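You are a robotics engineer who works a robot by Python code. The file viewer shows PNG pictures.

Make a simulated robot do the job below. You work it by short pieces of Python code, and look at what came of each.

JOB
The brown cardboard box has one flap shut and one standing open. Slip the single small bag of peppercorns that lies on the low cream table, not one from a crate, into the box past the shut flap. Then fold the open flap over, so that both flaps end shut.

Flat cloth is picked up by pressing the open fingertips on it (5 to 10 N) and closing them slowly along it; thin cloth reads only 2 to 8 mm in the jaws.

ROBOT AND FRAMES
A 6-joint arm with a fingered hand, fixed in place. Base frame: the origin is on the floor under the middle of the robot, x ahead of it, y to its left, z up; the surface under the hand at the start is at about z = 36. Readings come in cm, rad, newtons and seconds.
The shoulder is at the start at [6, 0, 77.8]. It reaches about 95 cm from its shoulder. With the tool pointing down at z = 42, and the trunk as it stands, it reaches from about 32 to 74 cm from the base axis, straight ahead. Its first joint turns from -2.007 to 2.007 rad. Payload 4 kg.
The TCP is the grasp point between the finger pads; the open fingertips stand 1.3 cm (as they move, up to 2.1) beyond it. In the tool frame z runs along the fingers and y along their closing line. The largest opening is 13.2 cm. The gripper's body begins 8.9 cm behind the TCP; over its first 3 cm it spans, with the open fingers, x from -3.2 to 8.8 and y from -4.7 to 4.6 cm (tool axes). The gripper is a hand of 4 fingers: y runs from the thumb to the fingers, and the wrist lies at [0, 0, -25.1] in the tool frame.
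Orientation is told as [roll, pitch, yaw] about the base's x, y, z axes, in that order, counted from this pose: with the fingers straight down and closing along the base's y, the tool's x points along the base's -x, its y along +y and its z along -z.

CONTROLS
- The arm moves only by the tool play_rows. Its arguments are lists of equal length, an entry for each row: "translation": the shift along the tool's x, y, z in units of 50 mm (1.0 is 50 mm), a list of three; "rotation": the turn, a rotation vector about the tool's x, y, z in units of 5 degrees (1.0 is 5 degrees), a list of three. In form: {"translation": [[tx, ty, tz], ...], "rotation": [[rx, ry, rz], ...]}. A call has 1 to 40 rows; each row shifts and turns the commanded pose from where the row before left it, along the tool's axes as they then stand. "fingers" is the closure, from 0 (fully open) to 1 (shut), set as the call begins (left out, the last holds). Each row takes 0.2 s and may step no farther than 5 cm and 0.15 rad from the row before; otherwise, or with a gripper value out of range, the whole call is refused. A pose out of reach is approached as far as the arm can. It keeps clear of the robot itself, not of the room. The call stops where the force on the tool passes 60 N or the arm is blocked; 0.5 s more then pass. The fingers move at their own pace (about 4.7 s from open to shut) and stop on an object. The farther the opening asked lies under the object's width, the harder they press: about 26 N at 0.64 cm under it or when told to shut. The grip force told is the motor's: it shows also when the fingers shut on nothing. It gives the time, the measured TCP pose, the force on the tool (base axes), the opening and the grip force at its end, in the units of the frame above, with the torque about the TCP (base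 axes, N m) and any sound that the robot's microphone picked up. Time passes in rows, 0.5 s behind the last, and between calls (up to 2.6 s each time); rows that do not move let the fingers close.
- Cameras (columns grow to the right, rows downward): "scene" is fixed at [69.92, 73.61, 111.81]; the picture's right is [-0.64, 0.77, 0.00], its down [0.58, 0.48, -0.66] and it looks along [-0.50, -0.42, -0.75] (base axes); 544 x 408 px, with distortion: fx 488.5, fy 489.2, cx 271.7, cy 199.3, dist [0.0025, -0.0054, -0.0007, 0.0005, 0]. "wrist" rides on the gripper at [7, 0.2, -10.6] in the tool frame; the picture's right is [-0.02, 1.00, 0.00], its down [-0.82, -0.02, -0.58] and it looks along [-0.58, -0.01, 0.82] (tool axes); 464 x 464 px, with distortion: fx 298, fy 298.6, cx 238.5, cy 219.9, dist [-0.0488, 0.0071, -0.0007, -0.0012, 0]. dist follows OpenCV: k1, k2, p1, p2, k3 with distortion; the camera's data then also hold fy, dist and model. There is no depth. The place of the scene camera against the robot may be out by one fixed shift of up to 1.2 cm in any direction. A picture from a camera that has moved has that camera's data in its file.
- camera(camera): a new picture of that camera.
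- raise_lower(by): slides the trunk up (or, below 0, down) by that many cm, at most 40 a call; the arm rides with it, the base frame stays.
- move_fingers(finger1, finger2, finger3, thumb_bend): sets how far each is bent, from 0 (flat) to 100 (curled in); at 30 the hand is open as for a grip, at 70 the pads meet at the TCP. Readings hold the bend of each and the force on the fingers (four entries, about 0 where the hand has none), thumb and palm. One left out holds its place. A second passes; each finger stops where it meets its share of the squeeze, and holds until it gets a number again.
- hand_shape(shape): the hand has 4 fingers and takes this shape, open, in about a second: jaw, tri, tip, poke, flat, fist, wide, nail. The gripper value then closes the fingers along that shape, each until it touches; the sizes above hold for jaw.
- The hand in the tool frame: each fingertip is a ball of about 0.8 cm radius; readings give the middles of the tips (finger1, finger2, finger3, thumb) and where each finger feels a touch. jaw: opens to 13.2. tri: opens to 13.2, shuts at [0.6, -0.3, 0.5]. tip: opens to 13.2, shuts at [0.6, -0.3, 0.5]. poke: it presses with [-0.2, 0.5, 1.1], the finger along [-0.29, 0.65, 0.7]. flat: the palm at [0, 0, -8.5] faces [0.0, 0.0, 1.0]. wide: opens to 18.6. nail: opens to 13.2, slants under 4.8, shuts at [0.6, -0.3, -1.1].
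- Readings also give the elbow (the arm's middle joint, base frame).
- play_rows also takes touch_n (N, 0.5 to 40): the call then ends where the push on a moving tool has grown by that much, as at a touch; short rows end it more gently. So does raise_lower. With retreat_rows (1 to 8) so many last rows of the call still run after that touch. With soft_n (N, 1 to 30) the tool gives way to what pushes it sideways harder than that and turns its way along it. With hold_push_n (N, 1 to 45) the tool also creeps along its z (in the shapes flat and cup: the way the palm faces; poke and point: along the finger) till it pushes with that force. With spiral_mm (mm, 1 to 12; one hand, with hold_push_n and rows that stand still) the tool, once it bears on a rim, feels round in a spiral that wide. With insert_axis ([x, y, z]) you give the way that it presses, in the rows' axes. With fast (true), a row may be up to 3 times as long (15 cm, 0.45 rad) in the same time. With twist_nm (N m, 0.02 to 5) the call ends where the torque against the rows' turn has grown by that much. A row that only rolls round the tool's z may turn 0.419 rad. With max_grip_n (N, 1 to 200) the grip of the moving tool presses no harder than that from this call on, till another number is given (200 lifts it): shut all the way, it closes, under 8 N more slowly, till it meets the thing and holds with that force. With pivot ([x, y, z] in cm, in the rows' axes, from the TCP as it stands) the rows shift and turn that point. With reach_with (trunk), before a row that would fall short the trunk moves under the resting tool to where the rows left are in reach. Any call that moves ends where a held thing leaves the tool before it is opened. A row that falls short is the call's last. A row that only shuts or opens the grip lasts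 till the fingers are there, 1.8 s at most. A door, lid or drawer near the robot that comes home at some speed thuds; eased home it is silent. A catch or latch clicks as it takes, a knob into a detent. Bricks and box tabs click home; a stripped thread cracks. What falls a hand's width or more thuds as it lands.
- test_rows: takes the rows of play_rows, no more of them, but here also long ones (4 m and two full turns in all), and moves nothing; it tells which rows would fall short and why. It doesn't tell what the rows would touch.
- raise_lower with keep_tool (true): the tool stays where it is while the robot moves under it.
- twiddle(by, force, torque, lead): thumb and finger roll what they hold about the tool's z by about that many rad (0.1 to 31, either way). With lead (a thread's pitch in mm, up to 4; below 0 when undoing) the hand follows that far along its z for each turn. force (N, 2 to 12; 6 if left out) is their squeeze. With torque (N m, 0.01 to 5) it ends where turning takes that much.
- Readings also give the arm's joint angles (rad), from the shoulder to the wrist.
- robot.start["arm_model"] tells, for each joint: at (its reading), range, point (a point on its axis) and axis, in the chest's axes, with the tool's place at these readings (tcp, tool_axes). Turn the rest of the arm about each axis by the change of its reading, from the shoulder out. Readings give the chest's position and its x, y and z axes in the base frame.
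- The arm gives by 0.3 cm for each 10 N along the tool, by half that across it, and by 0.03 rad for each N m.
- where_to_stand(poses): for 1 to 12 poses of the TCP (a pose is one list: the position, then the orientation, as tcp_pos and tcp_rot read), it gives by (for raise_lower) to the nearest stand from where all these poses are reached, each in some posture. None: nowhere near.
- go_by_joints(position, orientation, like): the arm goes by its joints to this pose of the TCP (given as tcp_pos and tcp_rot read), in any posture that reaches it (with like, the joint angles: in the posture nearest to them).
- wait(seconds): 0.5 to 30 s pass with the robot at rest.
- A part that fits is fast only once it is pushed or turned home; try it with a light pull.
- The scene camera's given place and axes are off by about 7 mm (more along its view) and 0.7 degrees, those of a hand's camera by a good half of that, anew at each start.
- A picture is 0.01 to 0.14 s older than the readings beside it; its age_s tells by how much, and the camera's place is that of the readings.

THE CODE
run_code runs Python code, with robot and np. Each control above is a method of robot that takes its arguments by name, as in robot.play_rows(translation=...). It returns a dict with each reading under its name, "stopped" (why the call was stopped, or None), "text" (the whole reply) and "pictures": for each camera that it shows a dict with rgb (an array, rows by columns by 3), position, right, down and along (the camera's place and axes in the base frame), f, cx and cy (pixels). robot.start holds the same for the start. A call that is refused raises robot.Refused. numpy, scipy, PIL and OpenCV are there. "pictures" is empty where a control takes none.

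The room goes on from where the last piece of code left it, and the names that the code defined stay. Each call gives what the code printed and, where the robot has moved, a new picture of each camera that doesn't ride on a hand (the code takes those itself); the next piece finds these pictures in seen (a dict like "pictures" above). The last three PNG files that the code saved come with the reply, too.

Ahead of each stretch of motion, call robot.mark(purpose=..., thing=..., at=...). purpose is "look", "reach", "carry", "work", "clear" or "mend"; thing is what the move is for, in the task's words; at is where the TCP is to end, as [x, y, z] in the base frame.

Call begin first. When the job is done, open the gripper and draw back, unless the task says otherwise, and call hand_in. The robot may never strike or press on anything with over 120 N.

Request:
begin()

```text
The code runs in /workdir/runs/start0.
t: 0.0
tcp_pos: [34.51, 17.91, 66.87]
tcp_rot: [0.0, -0.001, -0.002]
force: [-1.3, -0.2, 0.6]
torque: [0.05, 0.02, -0.01]
grip_width: 13.2
grasp_force: 0.0
shape: jaw
bend: [30.0, 30.0, 30.0, 30.0]
finger forces: [0.0, 0.1, 0.0, 0.0, 0.0, 0.1]
fingertips: [[1.81, 7.44, 0.51], [-1.75, 7.38, 0.48], [-1.77, -7.38, 0.48], [1.74, -7.43, 0.48]]
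joint angles: [-0.562, 0.253, 0.0, 2.276, 0.0, 0.613, -1.009]
elbow: [17.47, 7.43, 114.59]
trunk travel left (down, up): [-48.5, 50.5]
chest position: [-0.06, -0.02, 77.67]
chest axes: [[1.0, 0.0002, 0.0], [-0.0002, 1.0, 0.0], [0.0, 0.0, 1.0]]
at 0 s; pictures: scene
```

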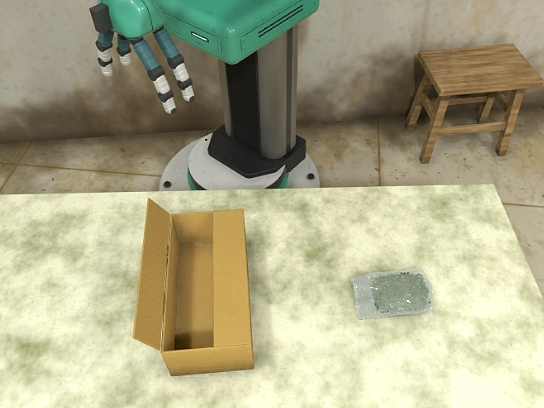

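```python
from PIL import Image
import cv2
print(robot.start.keys())
print(robot.start['arm_model'])
s=robot.camera(camera='scene')['pictures']['scene']
w=robot.camera(camera='wrist')['pictures']['wrist']
for p in (s,w): print({k:v for k,v in p.items() if k!='rgb'})
Image.fromarray(s['rgb']).resize((1632,1224),Image.LANCZOS).save('s0.png')
Image.fromarray(w['rgb']).resize((928,928),Image.LANCZOS).save('w0.png')
```

```text
dict_keys(['stopped', 'text', 't', 'tcp_pos', 'tcp_rot', 'force', 'torque', 'grip_width', 'grasp_force', 'shape', 'bend', 'finger forces', 'fingertips', 'joint angles', 'elbow', 'trunk travel left (down, up)', 'chest position', 'chest axes', 'pictures', 'arm_model'])
{'at': [-0.562, 0.25272, 0.0, 2.27556, 0.0, 0.61348, -1.00897], 'range': [[-1.95477, 1.95477], [-0.31416, 2.70526], [0.0, 0.0], [0.03491, 2.56563], [-2.86234, 2.86234], [-2.00713, 2.00713], [-3.00197, 3.00197]], 'point': [[6.0, 0.0, -10.0], [6.0, 0.0, 0.0], [8.47, 1.56, 11.32], [17.3, 7.12, 36.81], [24.56, 11.69, 31.11], [34.5, 17.95, 14.42], [34.5, 17.95, 7.42]], 'axis': [[0.0, 0.0, -1.0], [-0.5329, 0.8462, 0.0], [0.0, 0.0, 0.0], [-0.5329, 0.8462, 0.0], [0.4871, 0.3067, -0.8177], [-0.5329, 0.8462, 0.0], [-0.0001, 0.0, -1.0]], 'slides': [False, False, False, False, False, False, False], 'tcp': [34.5, 17.95, -10.72], 'tool_axes': [[-1.0, -0.0002, 0.0001], [-0.0002, 1.0, 0.0], [-0.0001, 0.0, -1.0]]}
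{'position': array([ 69.92,  73.61, 111.81]), 'right': array([-0.6423,  0.7664,  0.    ]), 'down': array([ 0.578 ,  0.4844, -0.6568]), 'along': array([-0.5034, -0.4218, -0.7541]), 'f': 488.5, 'cx': 271.7, 'cy': 199.3, 'fy': 489.2, 'dist': array([ 0.0025, -0.0054, -0.0007,  0.0005,  0.    ]), 'model': 'radial', 'age_s': 0.078}
{'position': array([27.61, 18.15, 77.53]), 'right': array([0.0239, 0.9997, 0.001 ]), 'down': array([ 0.8155, -0.0201,  0.5783]), 'along': array([ 0.5782, -0.0131, -0.8158]), 'f': 298.0, 'cx': 238.5, 'cy': 219.9, 'fy': 298.6, 'dist': array([-0.0488,  0.0071, -0.0007, -0.0012,  0.    ]), 'model': 'radial', 'age_s': 0.035}
at 0 s; pictures: s0.png, w0.png
```

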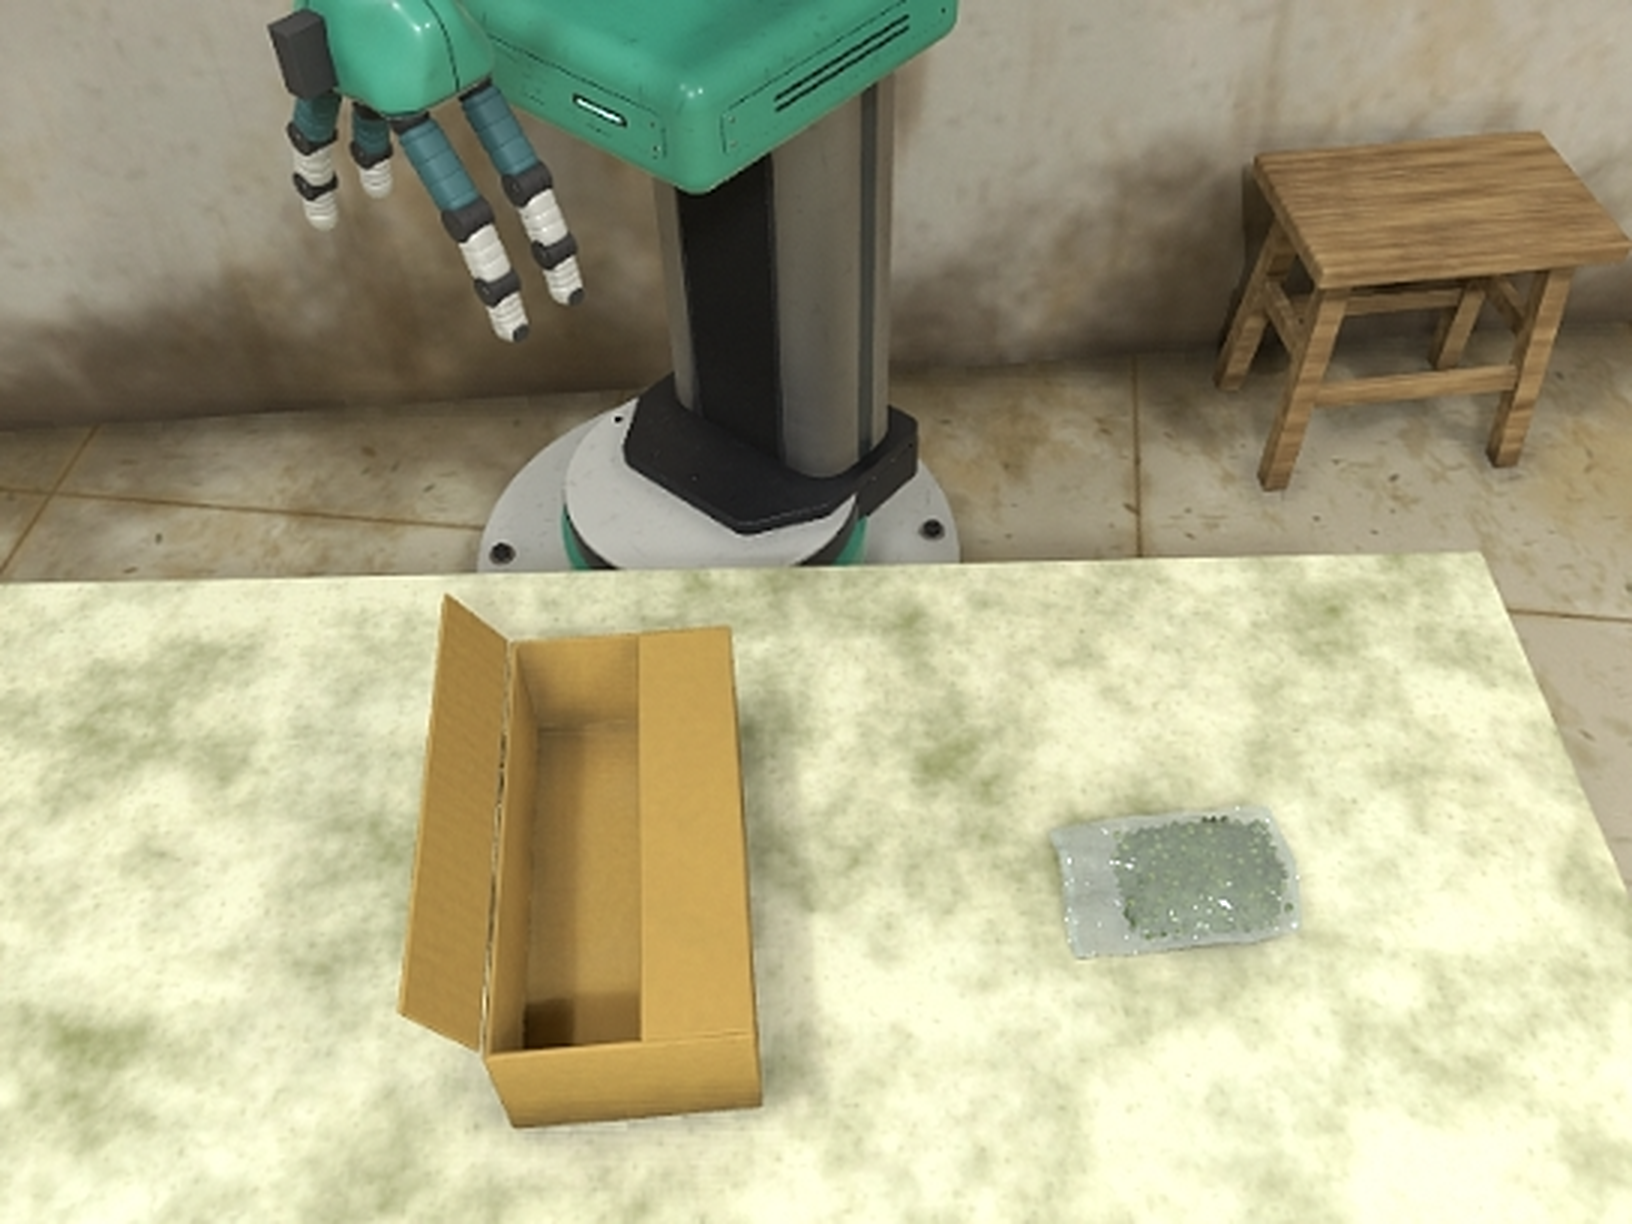

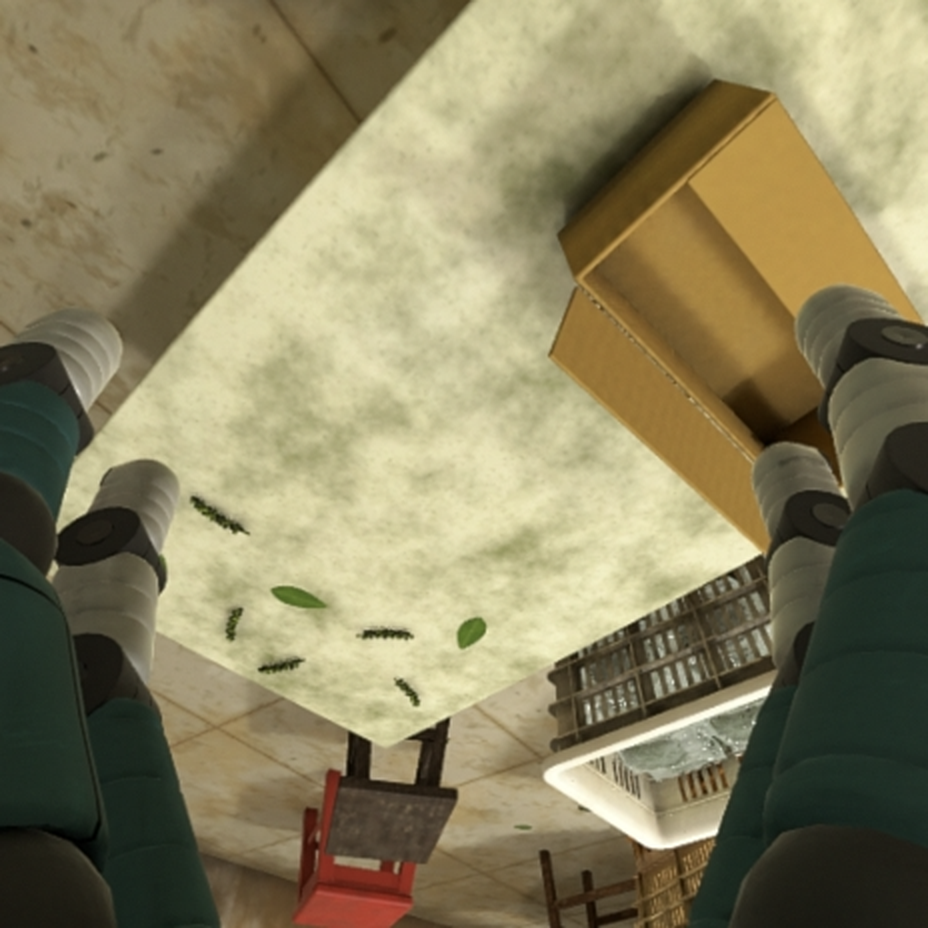

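```python
from scipy.spatial.transform import Rotation as Rot
def K(p): return np.array([[p['f'],0,p['cx']],[0,p['fy'],p['cy']],[0,0,1.]])
def ray(p,u,v,sc=1):
    u=(u+.5)/sc-.5; v=(v+.5)/sc-.5
    n=cv2.undistortPoints(np.array([[[u,v]]],float),K(p),np.array(p['dist'],float))[0,0]
    d=n[0]*np.array(p['right'])+n[1]*np.array(p['down'])+np.array(p['along'])
    return np.array(p['position'],float),d/np.linalg.norm(d)
def onz(p,u,v,z,sc=1):
    o,d=ray(p,u,v,sc); return o+d*(z-o[2])/d[2]
def tri(*rs):
    A=np.zeros((3,3));b=np.zeros(3)
    for o,d in rs:
        M=np.eye(3)-np.outer(d,d);A+=M;b+=M@o
    x=np.linalg.solve(A,b)
    return x,[np.linalg.norm(np.cross(x-o,d)) for o,d in rs]
def proj(p,X):
    X=np.atleast_2d(np.array(X,float))-np.array(p['position'])
    C=np.stack([X@np.array(p['right']),X@np.array(p['down']),X@np.array(p['along'])],1)
    return cv2.projectPoints(C,np.zeros(3),np.zeros(3),K(p),np.array(p['dist'],float))[0][:,0]
np.set_printoptions(precision=2,suppress=True)
s0,w0=s,w
for n,a,b in [('hingeN',(513,643),(579,281)),('topNR',(730,627),(774,95)),('tipN',(446,594),(550,357)),('shutN',(638,634),(688,181))]:
    print(n,*tri(ray(s,*a,3),ray(w,*b,2)))
for a in [(513,1127),(762,1104)]: print('bot',onz(s,*a,36,3))
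for a in [(559,236),(716,80)]: print('botw',onz(w,*a,36,2))
for a in [(1050,830),(1268,806),(1302,930),(1075,959)]: print('bag',onz(s,*a,36.5,3))
for a in [(0,582),(1480,551)]: print('edge',onz(s,*a,36,3))
for a in [(470,0),(80,455)]: print('edgew',onz(w,*a,36,2))
def crop(p,box,sc,name):
    im=Image.fromarray(p['rgb']).crop(box); im.resize((im.width*sc,im.height*sc),Image.BICUBIC).save(name)
crop(s,(335,255,450,335),10,'bag.png')
crop(s,(120,185,270,390),6,'box.png')
crop(w,(264,20,464,300),5,'boxw.png')
```

```text
hingeN [39.56 24.04 44.55] [np.float64(0.5137527449879211), np.float64(0.5137527449879199)]
topNR [30.28 33.1  44.26] [np.float64(0.44986767267565986), np.float64(0.44986767267565914)]
tipN [41.79 21.99 49.5 ] [np.float64(0.5358645557690767), np.float64(0.5358645557690601)]
shutN [34.29 29.35 44.51] [np.float64(0.42497976210144967), np.float64(0.4249797621014637)]
bot [57.5  42.54 36.  ]
bot [48.22 51.7  36.  ]
botw [39.92 23.53 36.  ]
botw [30.58 32.68 36.  ]
bag [24.7  54.01 36.5 ]
bag [14.8  63.18 36.5 ]
bag [21.03 68.73 36.5 ]
bag [30.84 59.82 36.5 ]
edge [ 54.48 -13.13  36.  ]
edge [-14.17  64.23  36.  ]
edgew [26.35 17.81 36.  ]
edgew [ 57.79 -17.75  36.  ]
at 0 s; pictures: bag.png, box.png, boxw.png
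```

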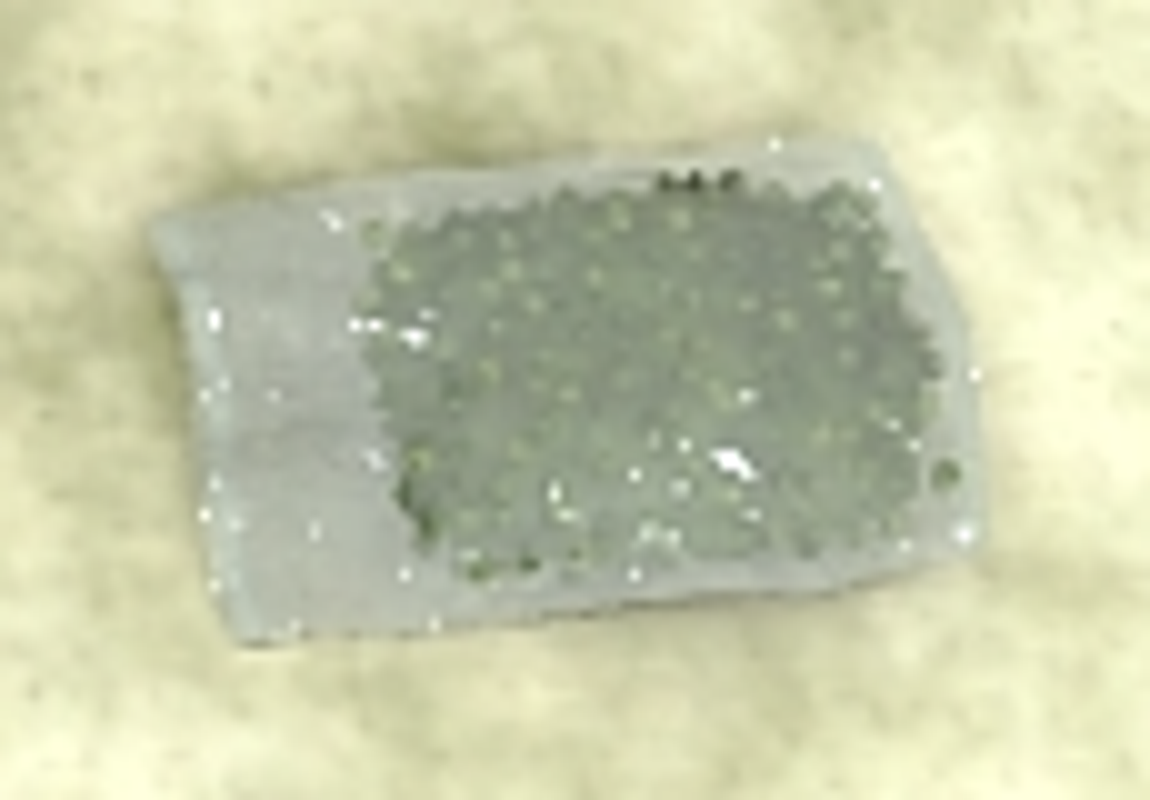

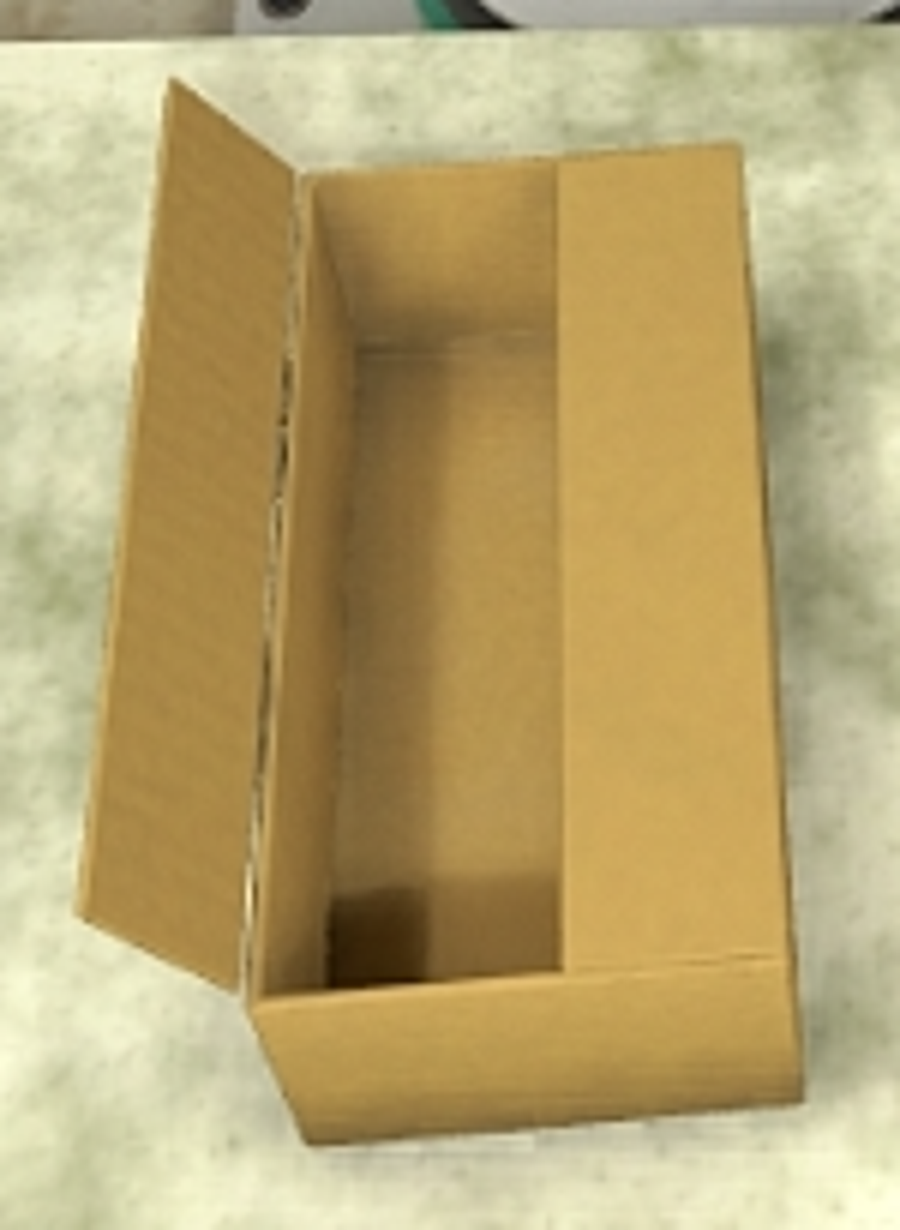

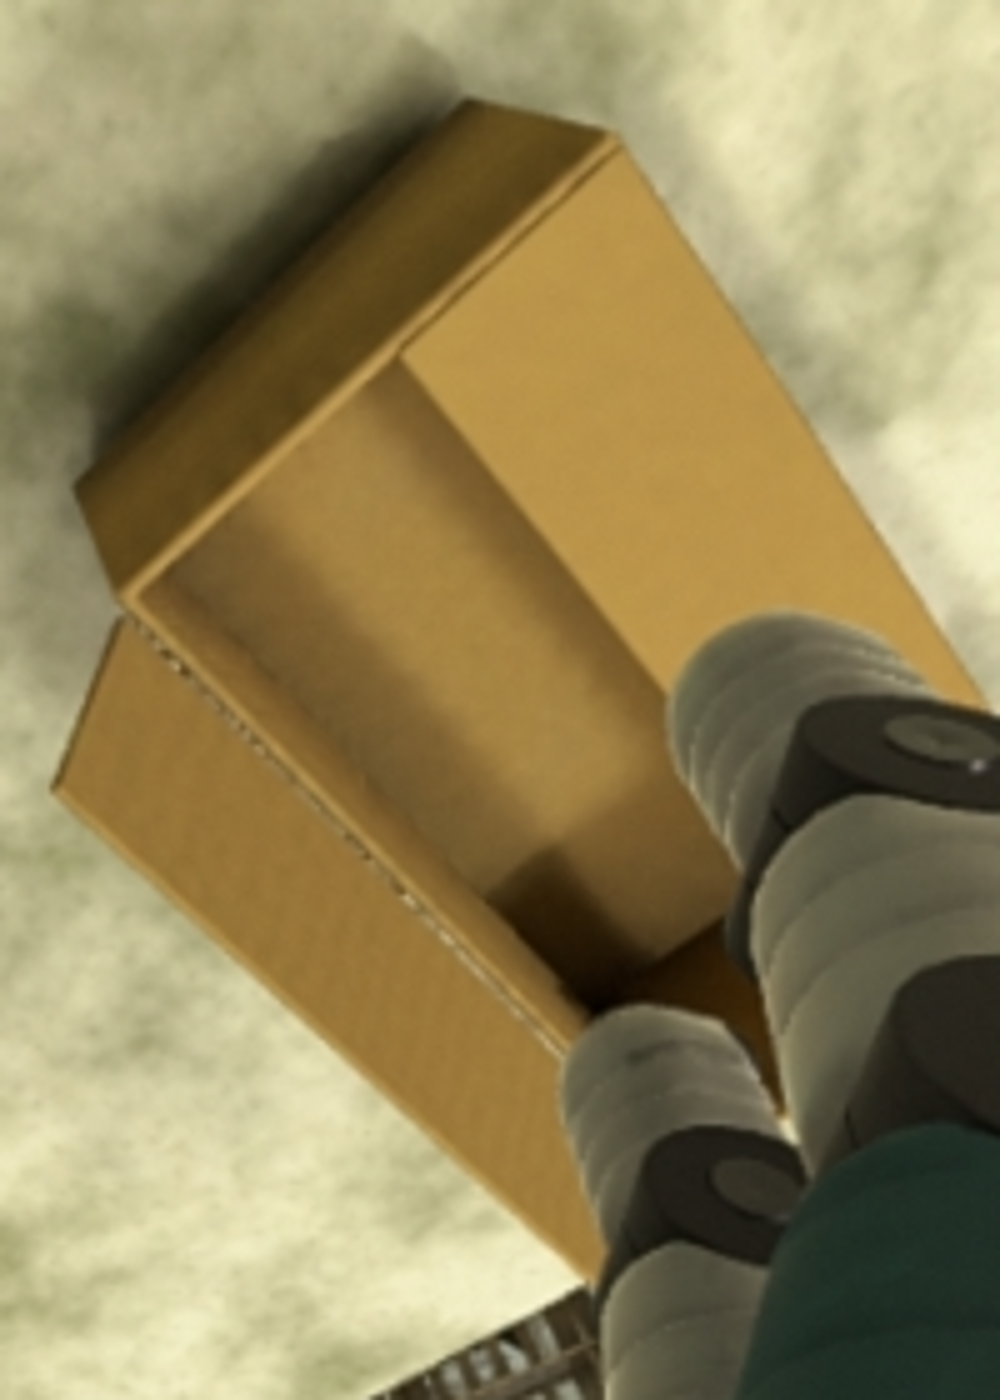

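```python
R0=np.diag([-1.,1,-1])
def Rof(rpy): return Rot.from_euler('xyz',rpy).as_matrix()@R0
def rpyof(R): return Rot.from_matrix(R@R0).as_euler('xyz')
def Ryaw(deg): return Rof([0,0,np.radians(deg)])
last=robot.start
cmd=[np.array(last['tcp_pos'],float),Rof(last['tcp_rot'])]
def rows_from(poses,start=None):
    p,R=start if start is not None else cmd
    T=[];Q=[]
    for p2,R2 in poses:
        T.append((R.T@(np.array(p2)-p)/5).tolist())
        Q.append((np.degrees(Rot.from_matrix(R.T@R2).as_rotvec())/5).tolist())
        p,R=np.array(p2,float),R2
    return T,Q
def line(p2,R2,n,start=None,ease=True):
    p,R=start if start is not None else cmd
    rv=Rot.from_matrix(R.T@R2).as_rotvec()
    out=[]
    for i in range(1,n+1):
        t=i/n
        if ease: t=0.5*t+0.5*(3*t*t-2*t**3)
        out.append((p+(np.array(p2)-p)*t,R@Rot.from_rotvec(rv*t).as_matrix()))
    return out
def play(poses,quiet=False,**kw):
    global last,cmd
    T,Q=rows_from(poses)
    last=robot.play_rows(translation=T,rotation=Q,**kw)
    if last['stopped'] is None and 'hold_push_n' not in kw and 'soft_n' not in kw: cmd=[np.array(poses[-1][0],float),poses[-1][1]]
    else: cmd=[np.array(last['tcp_pos'],float),Rof(last['tcp_rot'])]
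    if not quiet: print(last['text'])
    return last
def wpic(name=None,sc=2):
    p=robot.camera(camera='wrist')['pictures']['wrist']
    if name: Image.fromarray(p['rgb']).resize((464*sc,464*sc),Image.LANCZOS).save(name)
    return p
def spic(name=None,sc=3):
    p=robot.camera(camera='scene')['pictures']['scene']
    if name: Image.fromarray(p['rgb']).resize((544*sc,408*sc),Image.LANCZOS).save(name)
    return p
robot.mark(purpose='reach',thing='small bag of peppercorns',at=[22.8,61.4,38])
play(line([28,35,63],Ryaw(22),6))
w1=wpic('w1.png',3); s1=spic('s1.png')
```

```text
t: 1.6
tcp_pos: [27.88, 35.0, 63.15]
tcp_rot: [-0.003, 0.0, 0.387]
force: [-0.1, 0.6, -0.4]
torque: [-0.01, -0.02, -0.02]
grip_width: 13.2
grasp_force: 0.1
shape: jaw
bend: [30.0, 30.0, 30.0, 30.0]
finger forces: [0.0, 0.0, 0.1, 0.0, 0.0, 0.1]
fingertips: [[1.81, 7.44, 0.51], [-1.75, 7.38, 0.48], [-1.77, -7.38, 0.48], [1.74, -7.43, 0.48]]
joint angles: [-1.016, 0.473, 0.0, 2.058, -0.009, 0.611, -0.937]
elbow: [17.17, 17.86, 110.72]
joints allow a turn about the tool's z of: [3.84, -1.92]
trunk travel left (down, up): [-48.5, 50.5]
chest position: [-0.06, -0.03, 77.67]
chest axes: [[1.0, 0.0, 0.0], [0.0, 1.0, 0.0001], [0.0, -0.0001, 1.0]]
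at 2 s; pictures: scene, w1.png, s1.png
```

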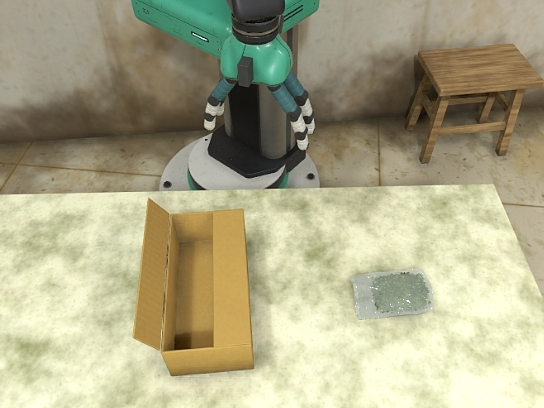

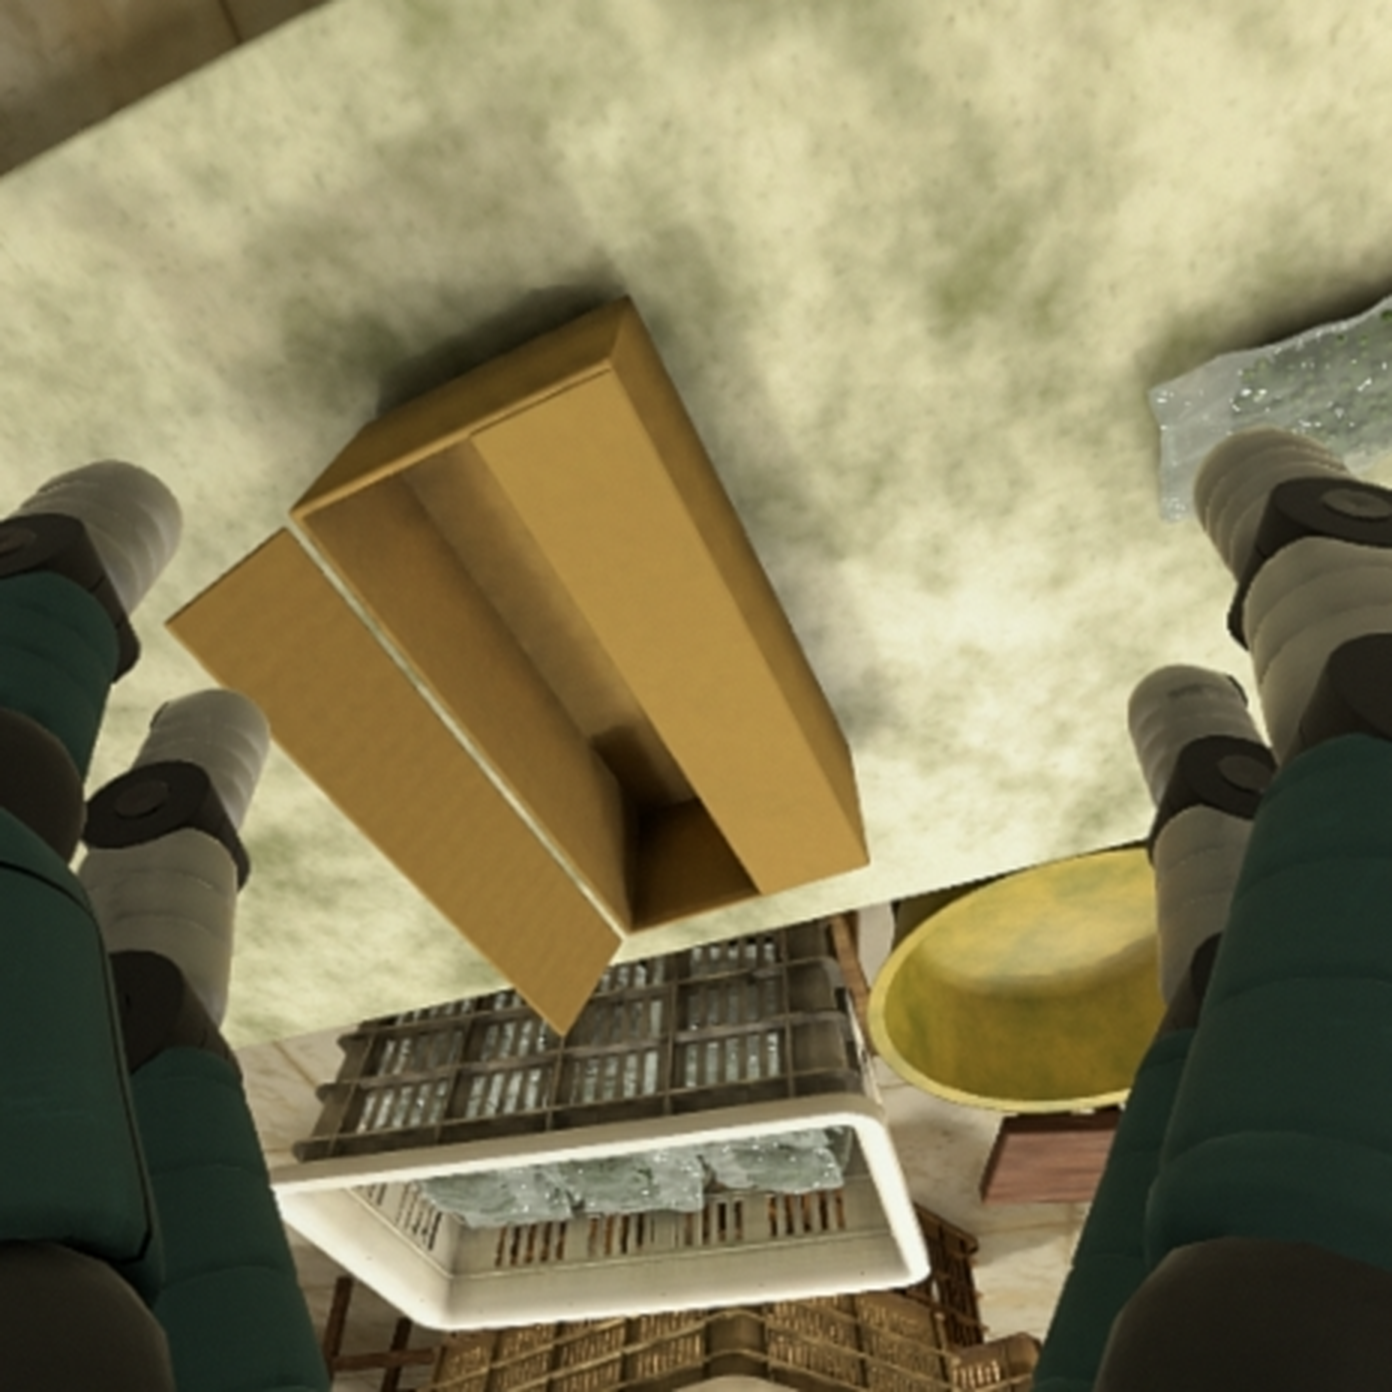

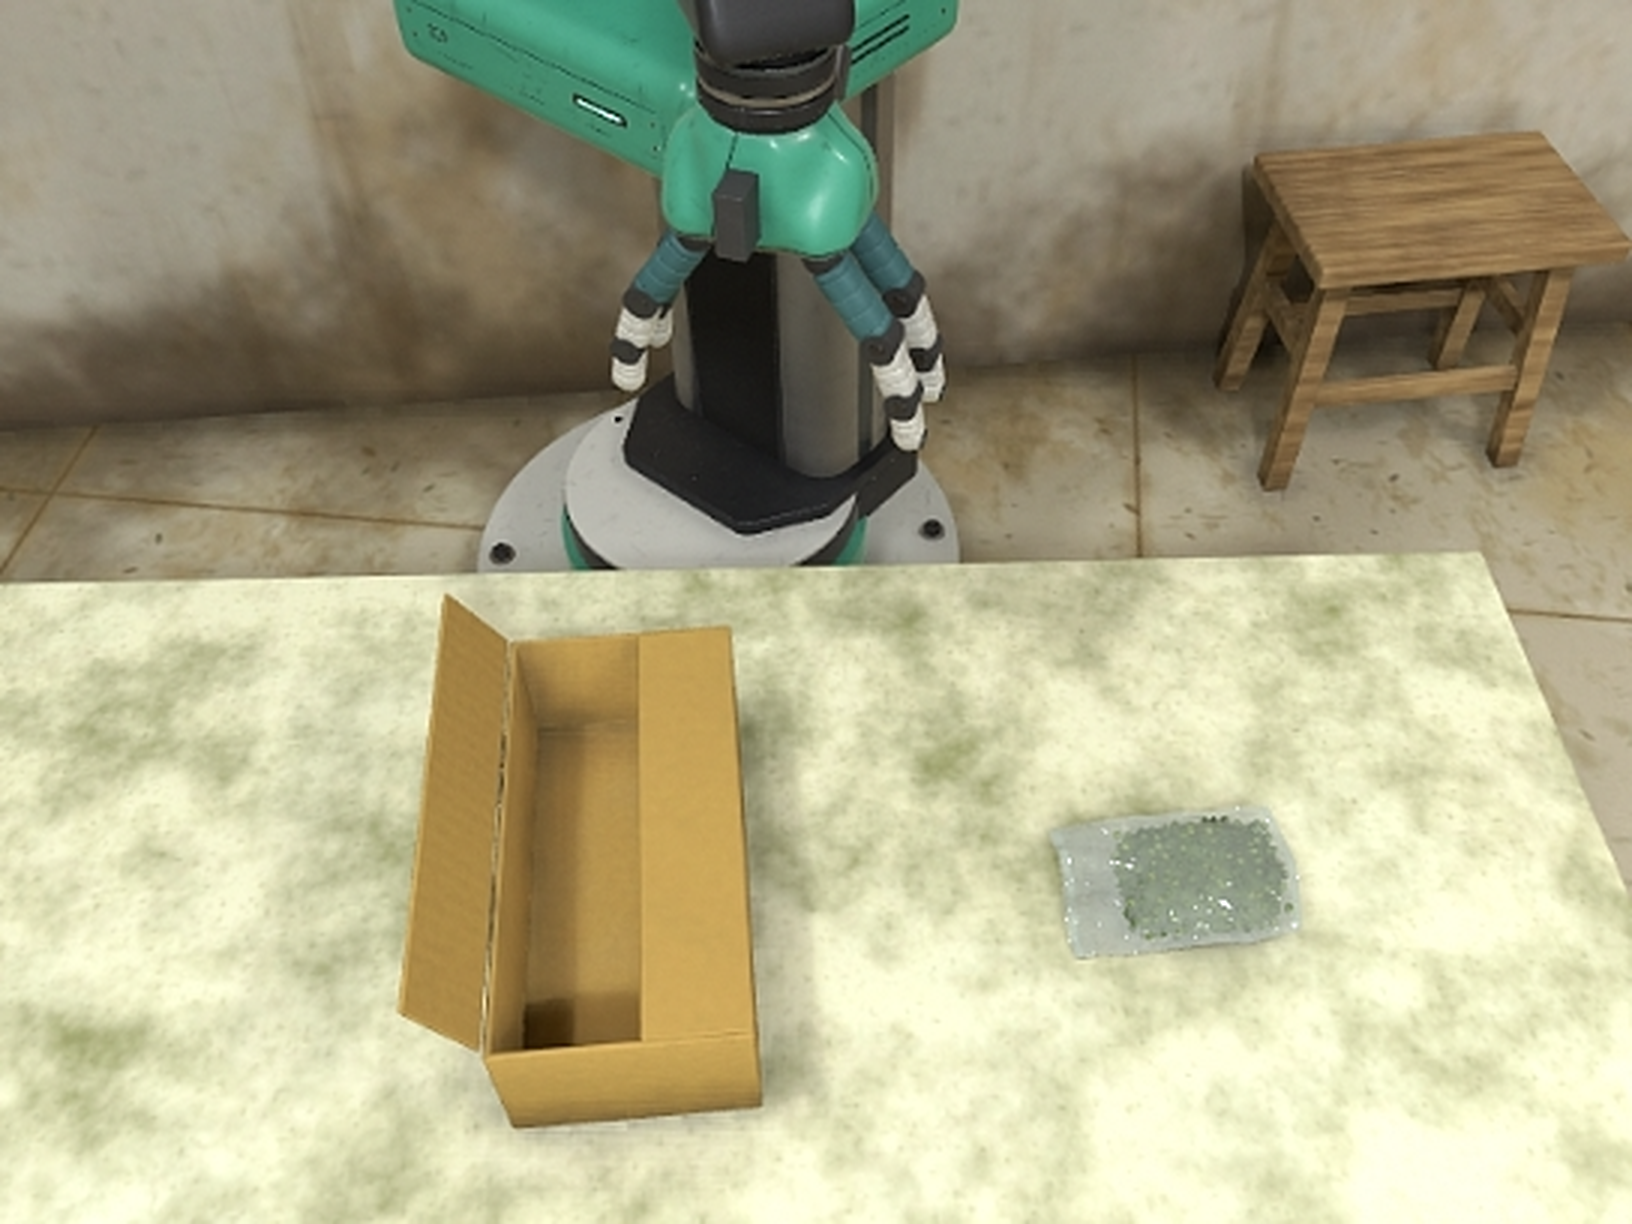

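```python
from scipy.optimize import least_squares
def adj(p,d):
    q=dict(p); B=np.stack([p['right'],p['down'],p['along']],1)
    B2=B@Rot.from_rotvec(d[3:]).as_matrix()
    q['position']=np.array(p['position'])+B@d[:3]; q['right'],q['down'],q['along']=B2.T
    return q
def boxpts(b):
    x,y,zt,a,L,W,H,us,zs,ut,ztip,uh,zh=b
    V=np.array([np.cos(a),np.sin(a),0]);U=np.array([-np.sin(a),np.cos(a),0]);Z=np.array([0,0,1.])
    P=lambda u,v,z:np.array([x,y,zt])+u*U+v*V+z*Z
    return dict(tNL=P(0,0,H),tNR=P(W,0,H),tFL=P(0,L,H),tFR=P(W,L,H),bNL=P(0,0,0),bNR=P(W,0,0),bFL=P(0,L,0),bFR=P(W,L,0),
      sN=P(us,.3,zs),sF=P(us,L-.3,zs),pN=P(ut,.3,ztip),pF=P(ut,L-.3,ztip),hN=P(uh,.3,zh),hF=P(uh,L-.3,zh))
def un(u,v,sc,ox=0,oy=0): return np.array([(u+.5)/sc-.5+ox,(v+.5)/sc-.5+oy])
obs=[]
for n,uv in dict(tNL=(303,173),tNR=(742,141),tFL=(250,1005),tFR=(792,962),bFL=(306,1146),bFR=(805,1101),sN=(557,159),sF=(563,970),pN=(171,76),pF=(79,914),hN=(295,175),hF=(241,995)).items(): obs.append(('s',s0,n,un(*uv,6,120,185)))
for n,uv in dict(tNL=(120,598),tNR=(617,133),bNL=(75,487),bNR=(469,98),sN=(401,353),pN=(51,790),hN=(122,620)).items(): obs.append(('w',w0,n,un(*uv,5,264,20)))
for n,uv in dict(tNL=(290,514),tNR=(611,359),tFL=(629,934),tFR=(870,863),bNL=(375,418),bNR=(629,295),bFR=(850,747),sN=(471,437),sF=(762,894),pN=(164,624),pF=(564,1038),hN=(286,527),hF=(622,939)).items(): obs.append(('w',w1,n,un(*uv,3)))
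def res(x):
    P=boxpts(x[:13]);r=[]
    for c,p,n,uv in obs:
        r+=list((proj(adj(p,x[13:19] if c=='s' else x[19:25]),P[n])[0]-uv)/.5)
    r+=list(x[13:16]/.6)+list(x[16:19]/.008)+list(x[19:22]/.25)+list(x[22:25]/.004)
    return np.array(r)
x0=np.r_[39.9,23.5,36,.79,26,13.1,8.5,7.4,8.6,-3,13.5,-.3,8.8,np.zeros(12)]
f=least_squares(res,x0); X=f.x
np.set_printoptions(precision=3)
print(X[:13],np.degrees(X[3]));print(X[13:19],X[19:]);print(np.round(f.fun,1))
print(np.sqrt(np.diag(np.linalg.inv(f.jac.T@f.jac)))[:13])
crop(w1,(364,80,464,190),10,'bagw.png')
```

```text
[39.918 23.45  36.353  0.788 25.794 12.866  8.65   7.468  8.753 -2.934
 13.672 -0.249  8.996] 45.15914385318942
[-0.409 -0.336  0.185 -0.001 -0.009  0.002] [ 0.119  0.154  0.123 -0.003 -0.002 -0.001]
[ 0.5 -0.2 -0.8  0.2  0.3  1.1 -0.6  0.2  1.4  0.5 -0.6  1.2  0.2  0.4
  0.5 -0.7 -0.4 -0.4  0.6 -0.3 -0.4 -0.5 -0.8 -1.4 -0.6 -0.8 -0.3  0.5
  0.4 -1.6  0.1 -0.1 -0.5  1.1  1.1  1.  -0.4 -0.7  0.8 -1.3 -0.9  0.1
 -0.   1.2  0.9  1.4 -3.5  3.6  2.2 -0.9  0.3 -1.7  0.1 -0.6  0.7  0.2
  0.7  0.3 -1.6 -1.2  0.9 -0.6 -0.5  0.2 -0.7 -0.6  0.3 -0.2 -1.1  0.2
  0.5  0.6  0.5 -0.7 -0.4 -0.3]
[0.218 0.169 0.309 0.003 0.121 0.064 0.086 0.051 0.098 0.051 0.11  0.045
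 0.101]
at 2 s; pictures: bagw.png
```

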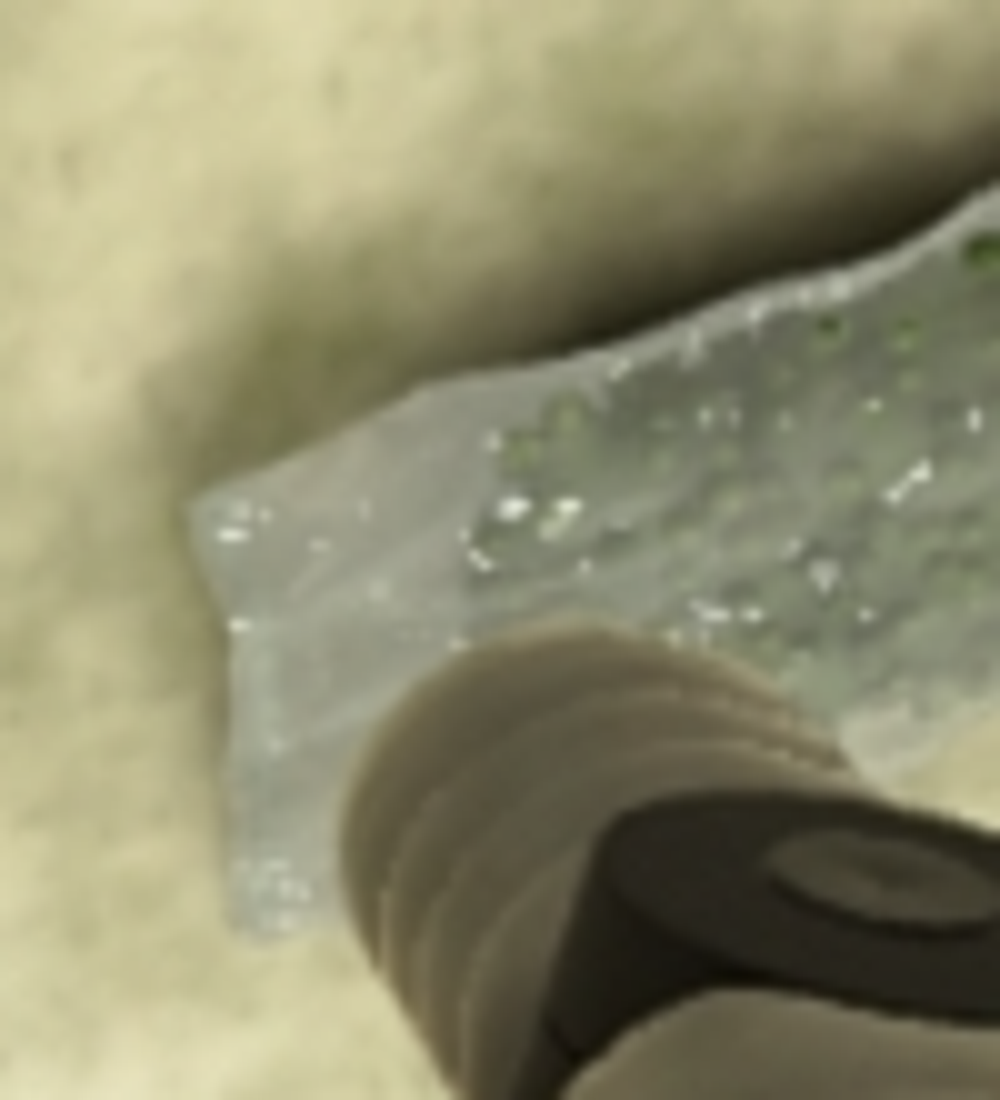

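```python
play(line([23.5,55,52],Ryaw(41),7))
w2=wpic('w2.png',3); s2=spic('s2.png'); r2=last
```

```text
t: 3.5
tcp_pos: [23.4, 54.97, 52.16]
tcp_rot: [-0.003, 0.0, 0.717]
force: [-1.1, 0.5, 0.5]
torque: [-0.03, 0.0, -0.02]
grip_width: 13.2
grasp_force: 0.0
shape: jaw
bend: [30.0, 30.0, 30.0, 30.0]
finger forces: [0.1, 0.0, 0.0, 0.1, 0.0, 0.0]
fingertips: [[1.81, 7.44, 0.51], [-1.75, 7.38, 0.48], [-1.77, -7.38, 0.48], [1.74, -7.43, 0.48]]
joint angles: [-1.265, 0.976, 0.0, 1.408, -0.005, 0.761, -1.018]
elbow: [16.38, 32.89, 96.34]
joints allow a turn about the tool's z of: [4.014, -1.92]
trunk travel left (down, up): [-48.5, 50.5]
chest position: [-0.06, -0.03, 77.67]
chest axes: [[1.0, 0.0, 0.0], [0.0, 1.0, 0.0002], [0.0, -0.0002, 1.0]]
at 3 s; pictures: scene, w2.png, s2.png
```

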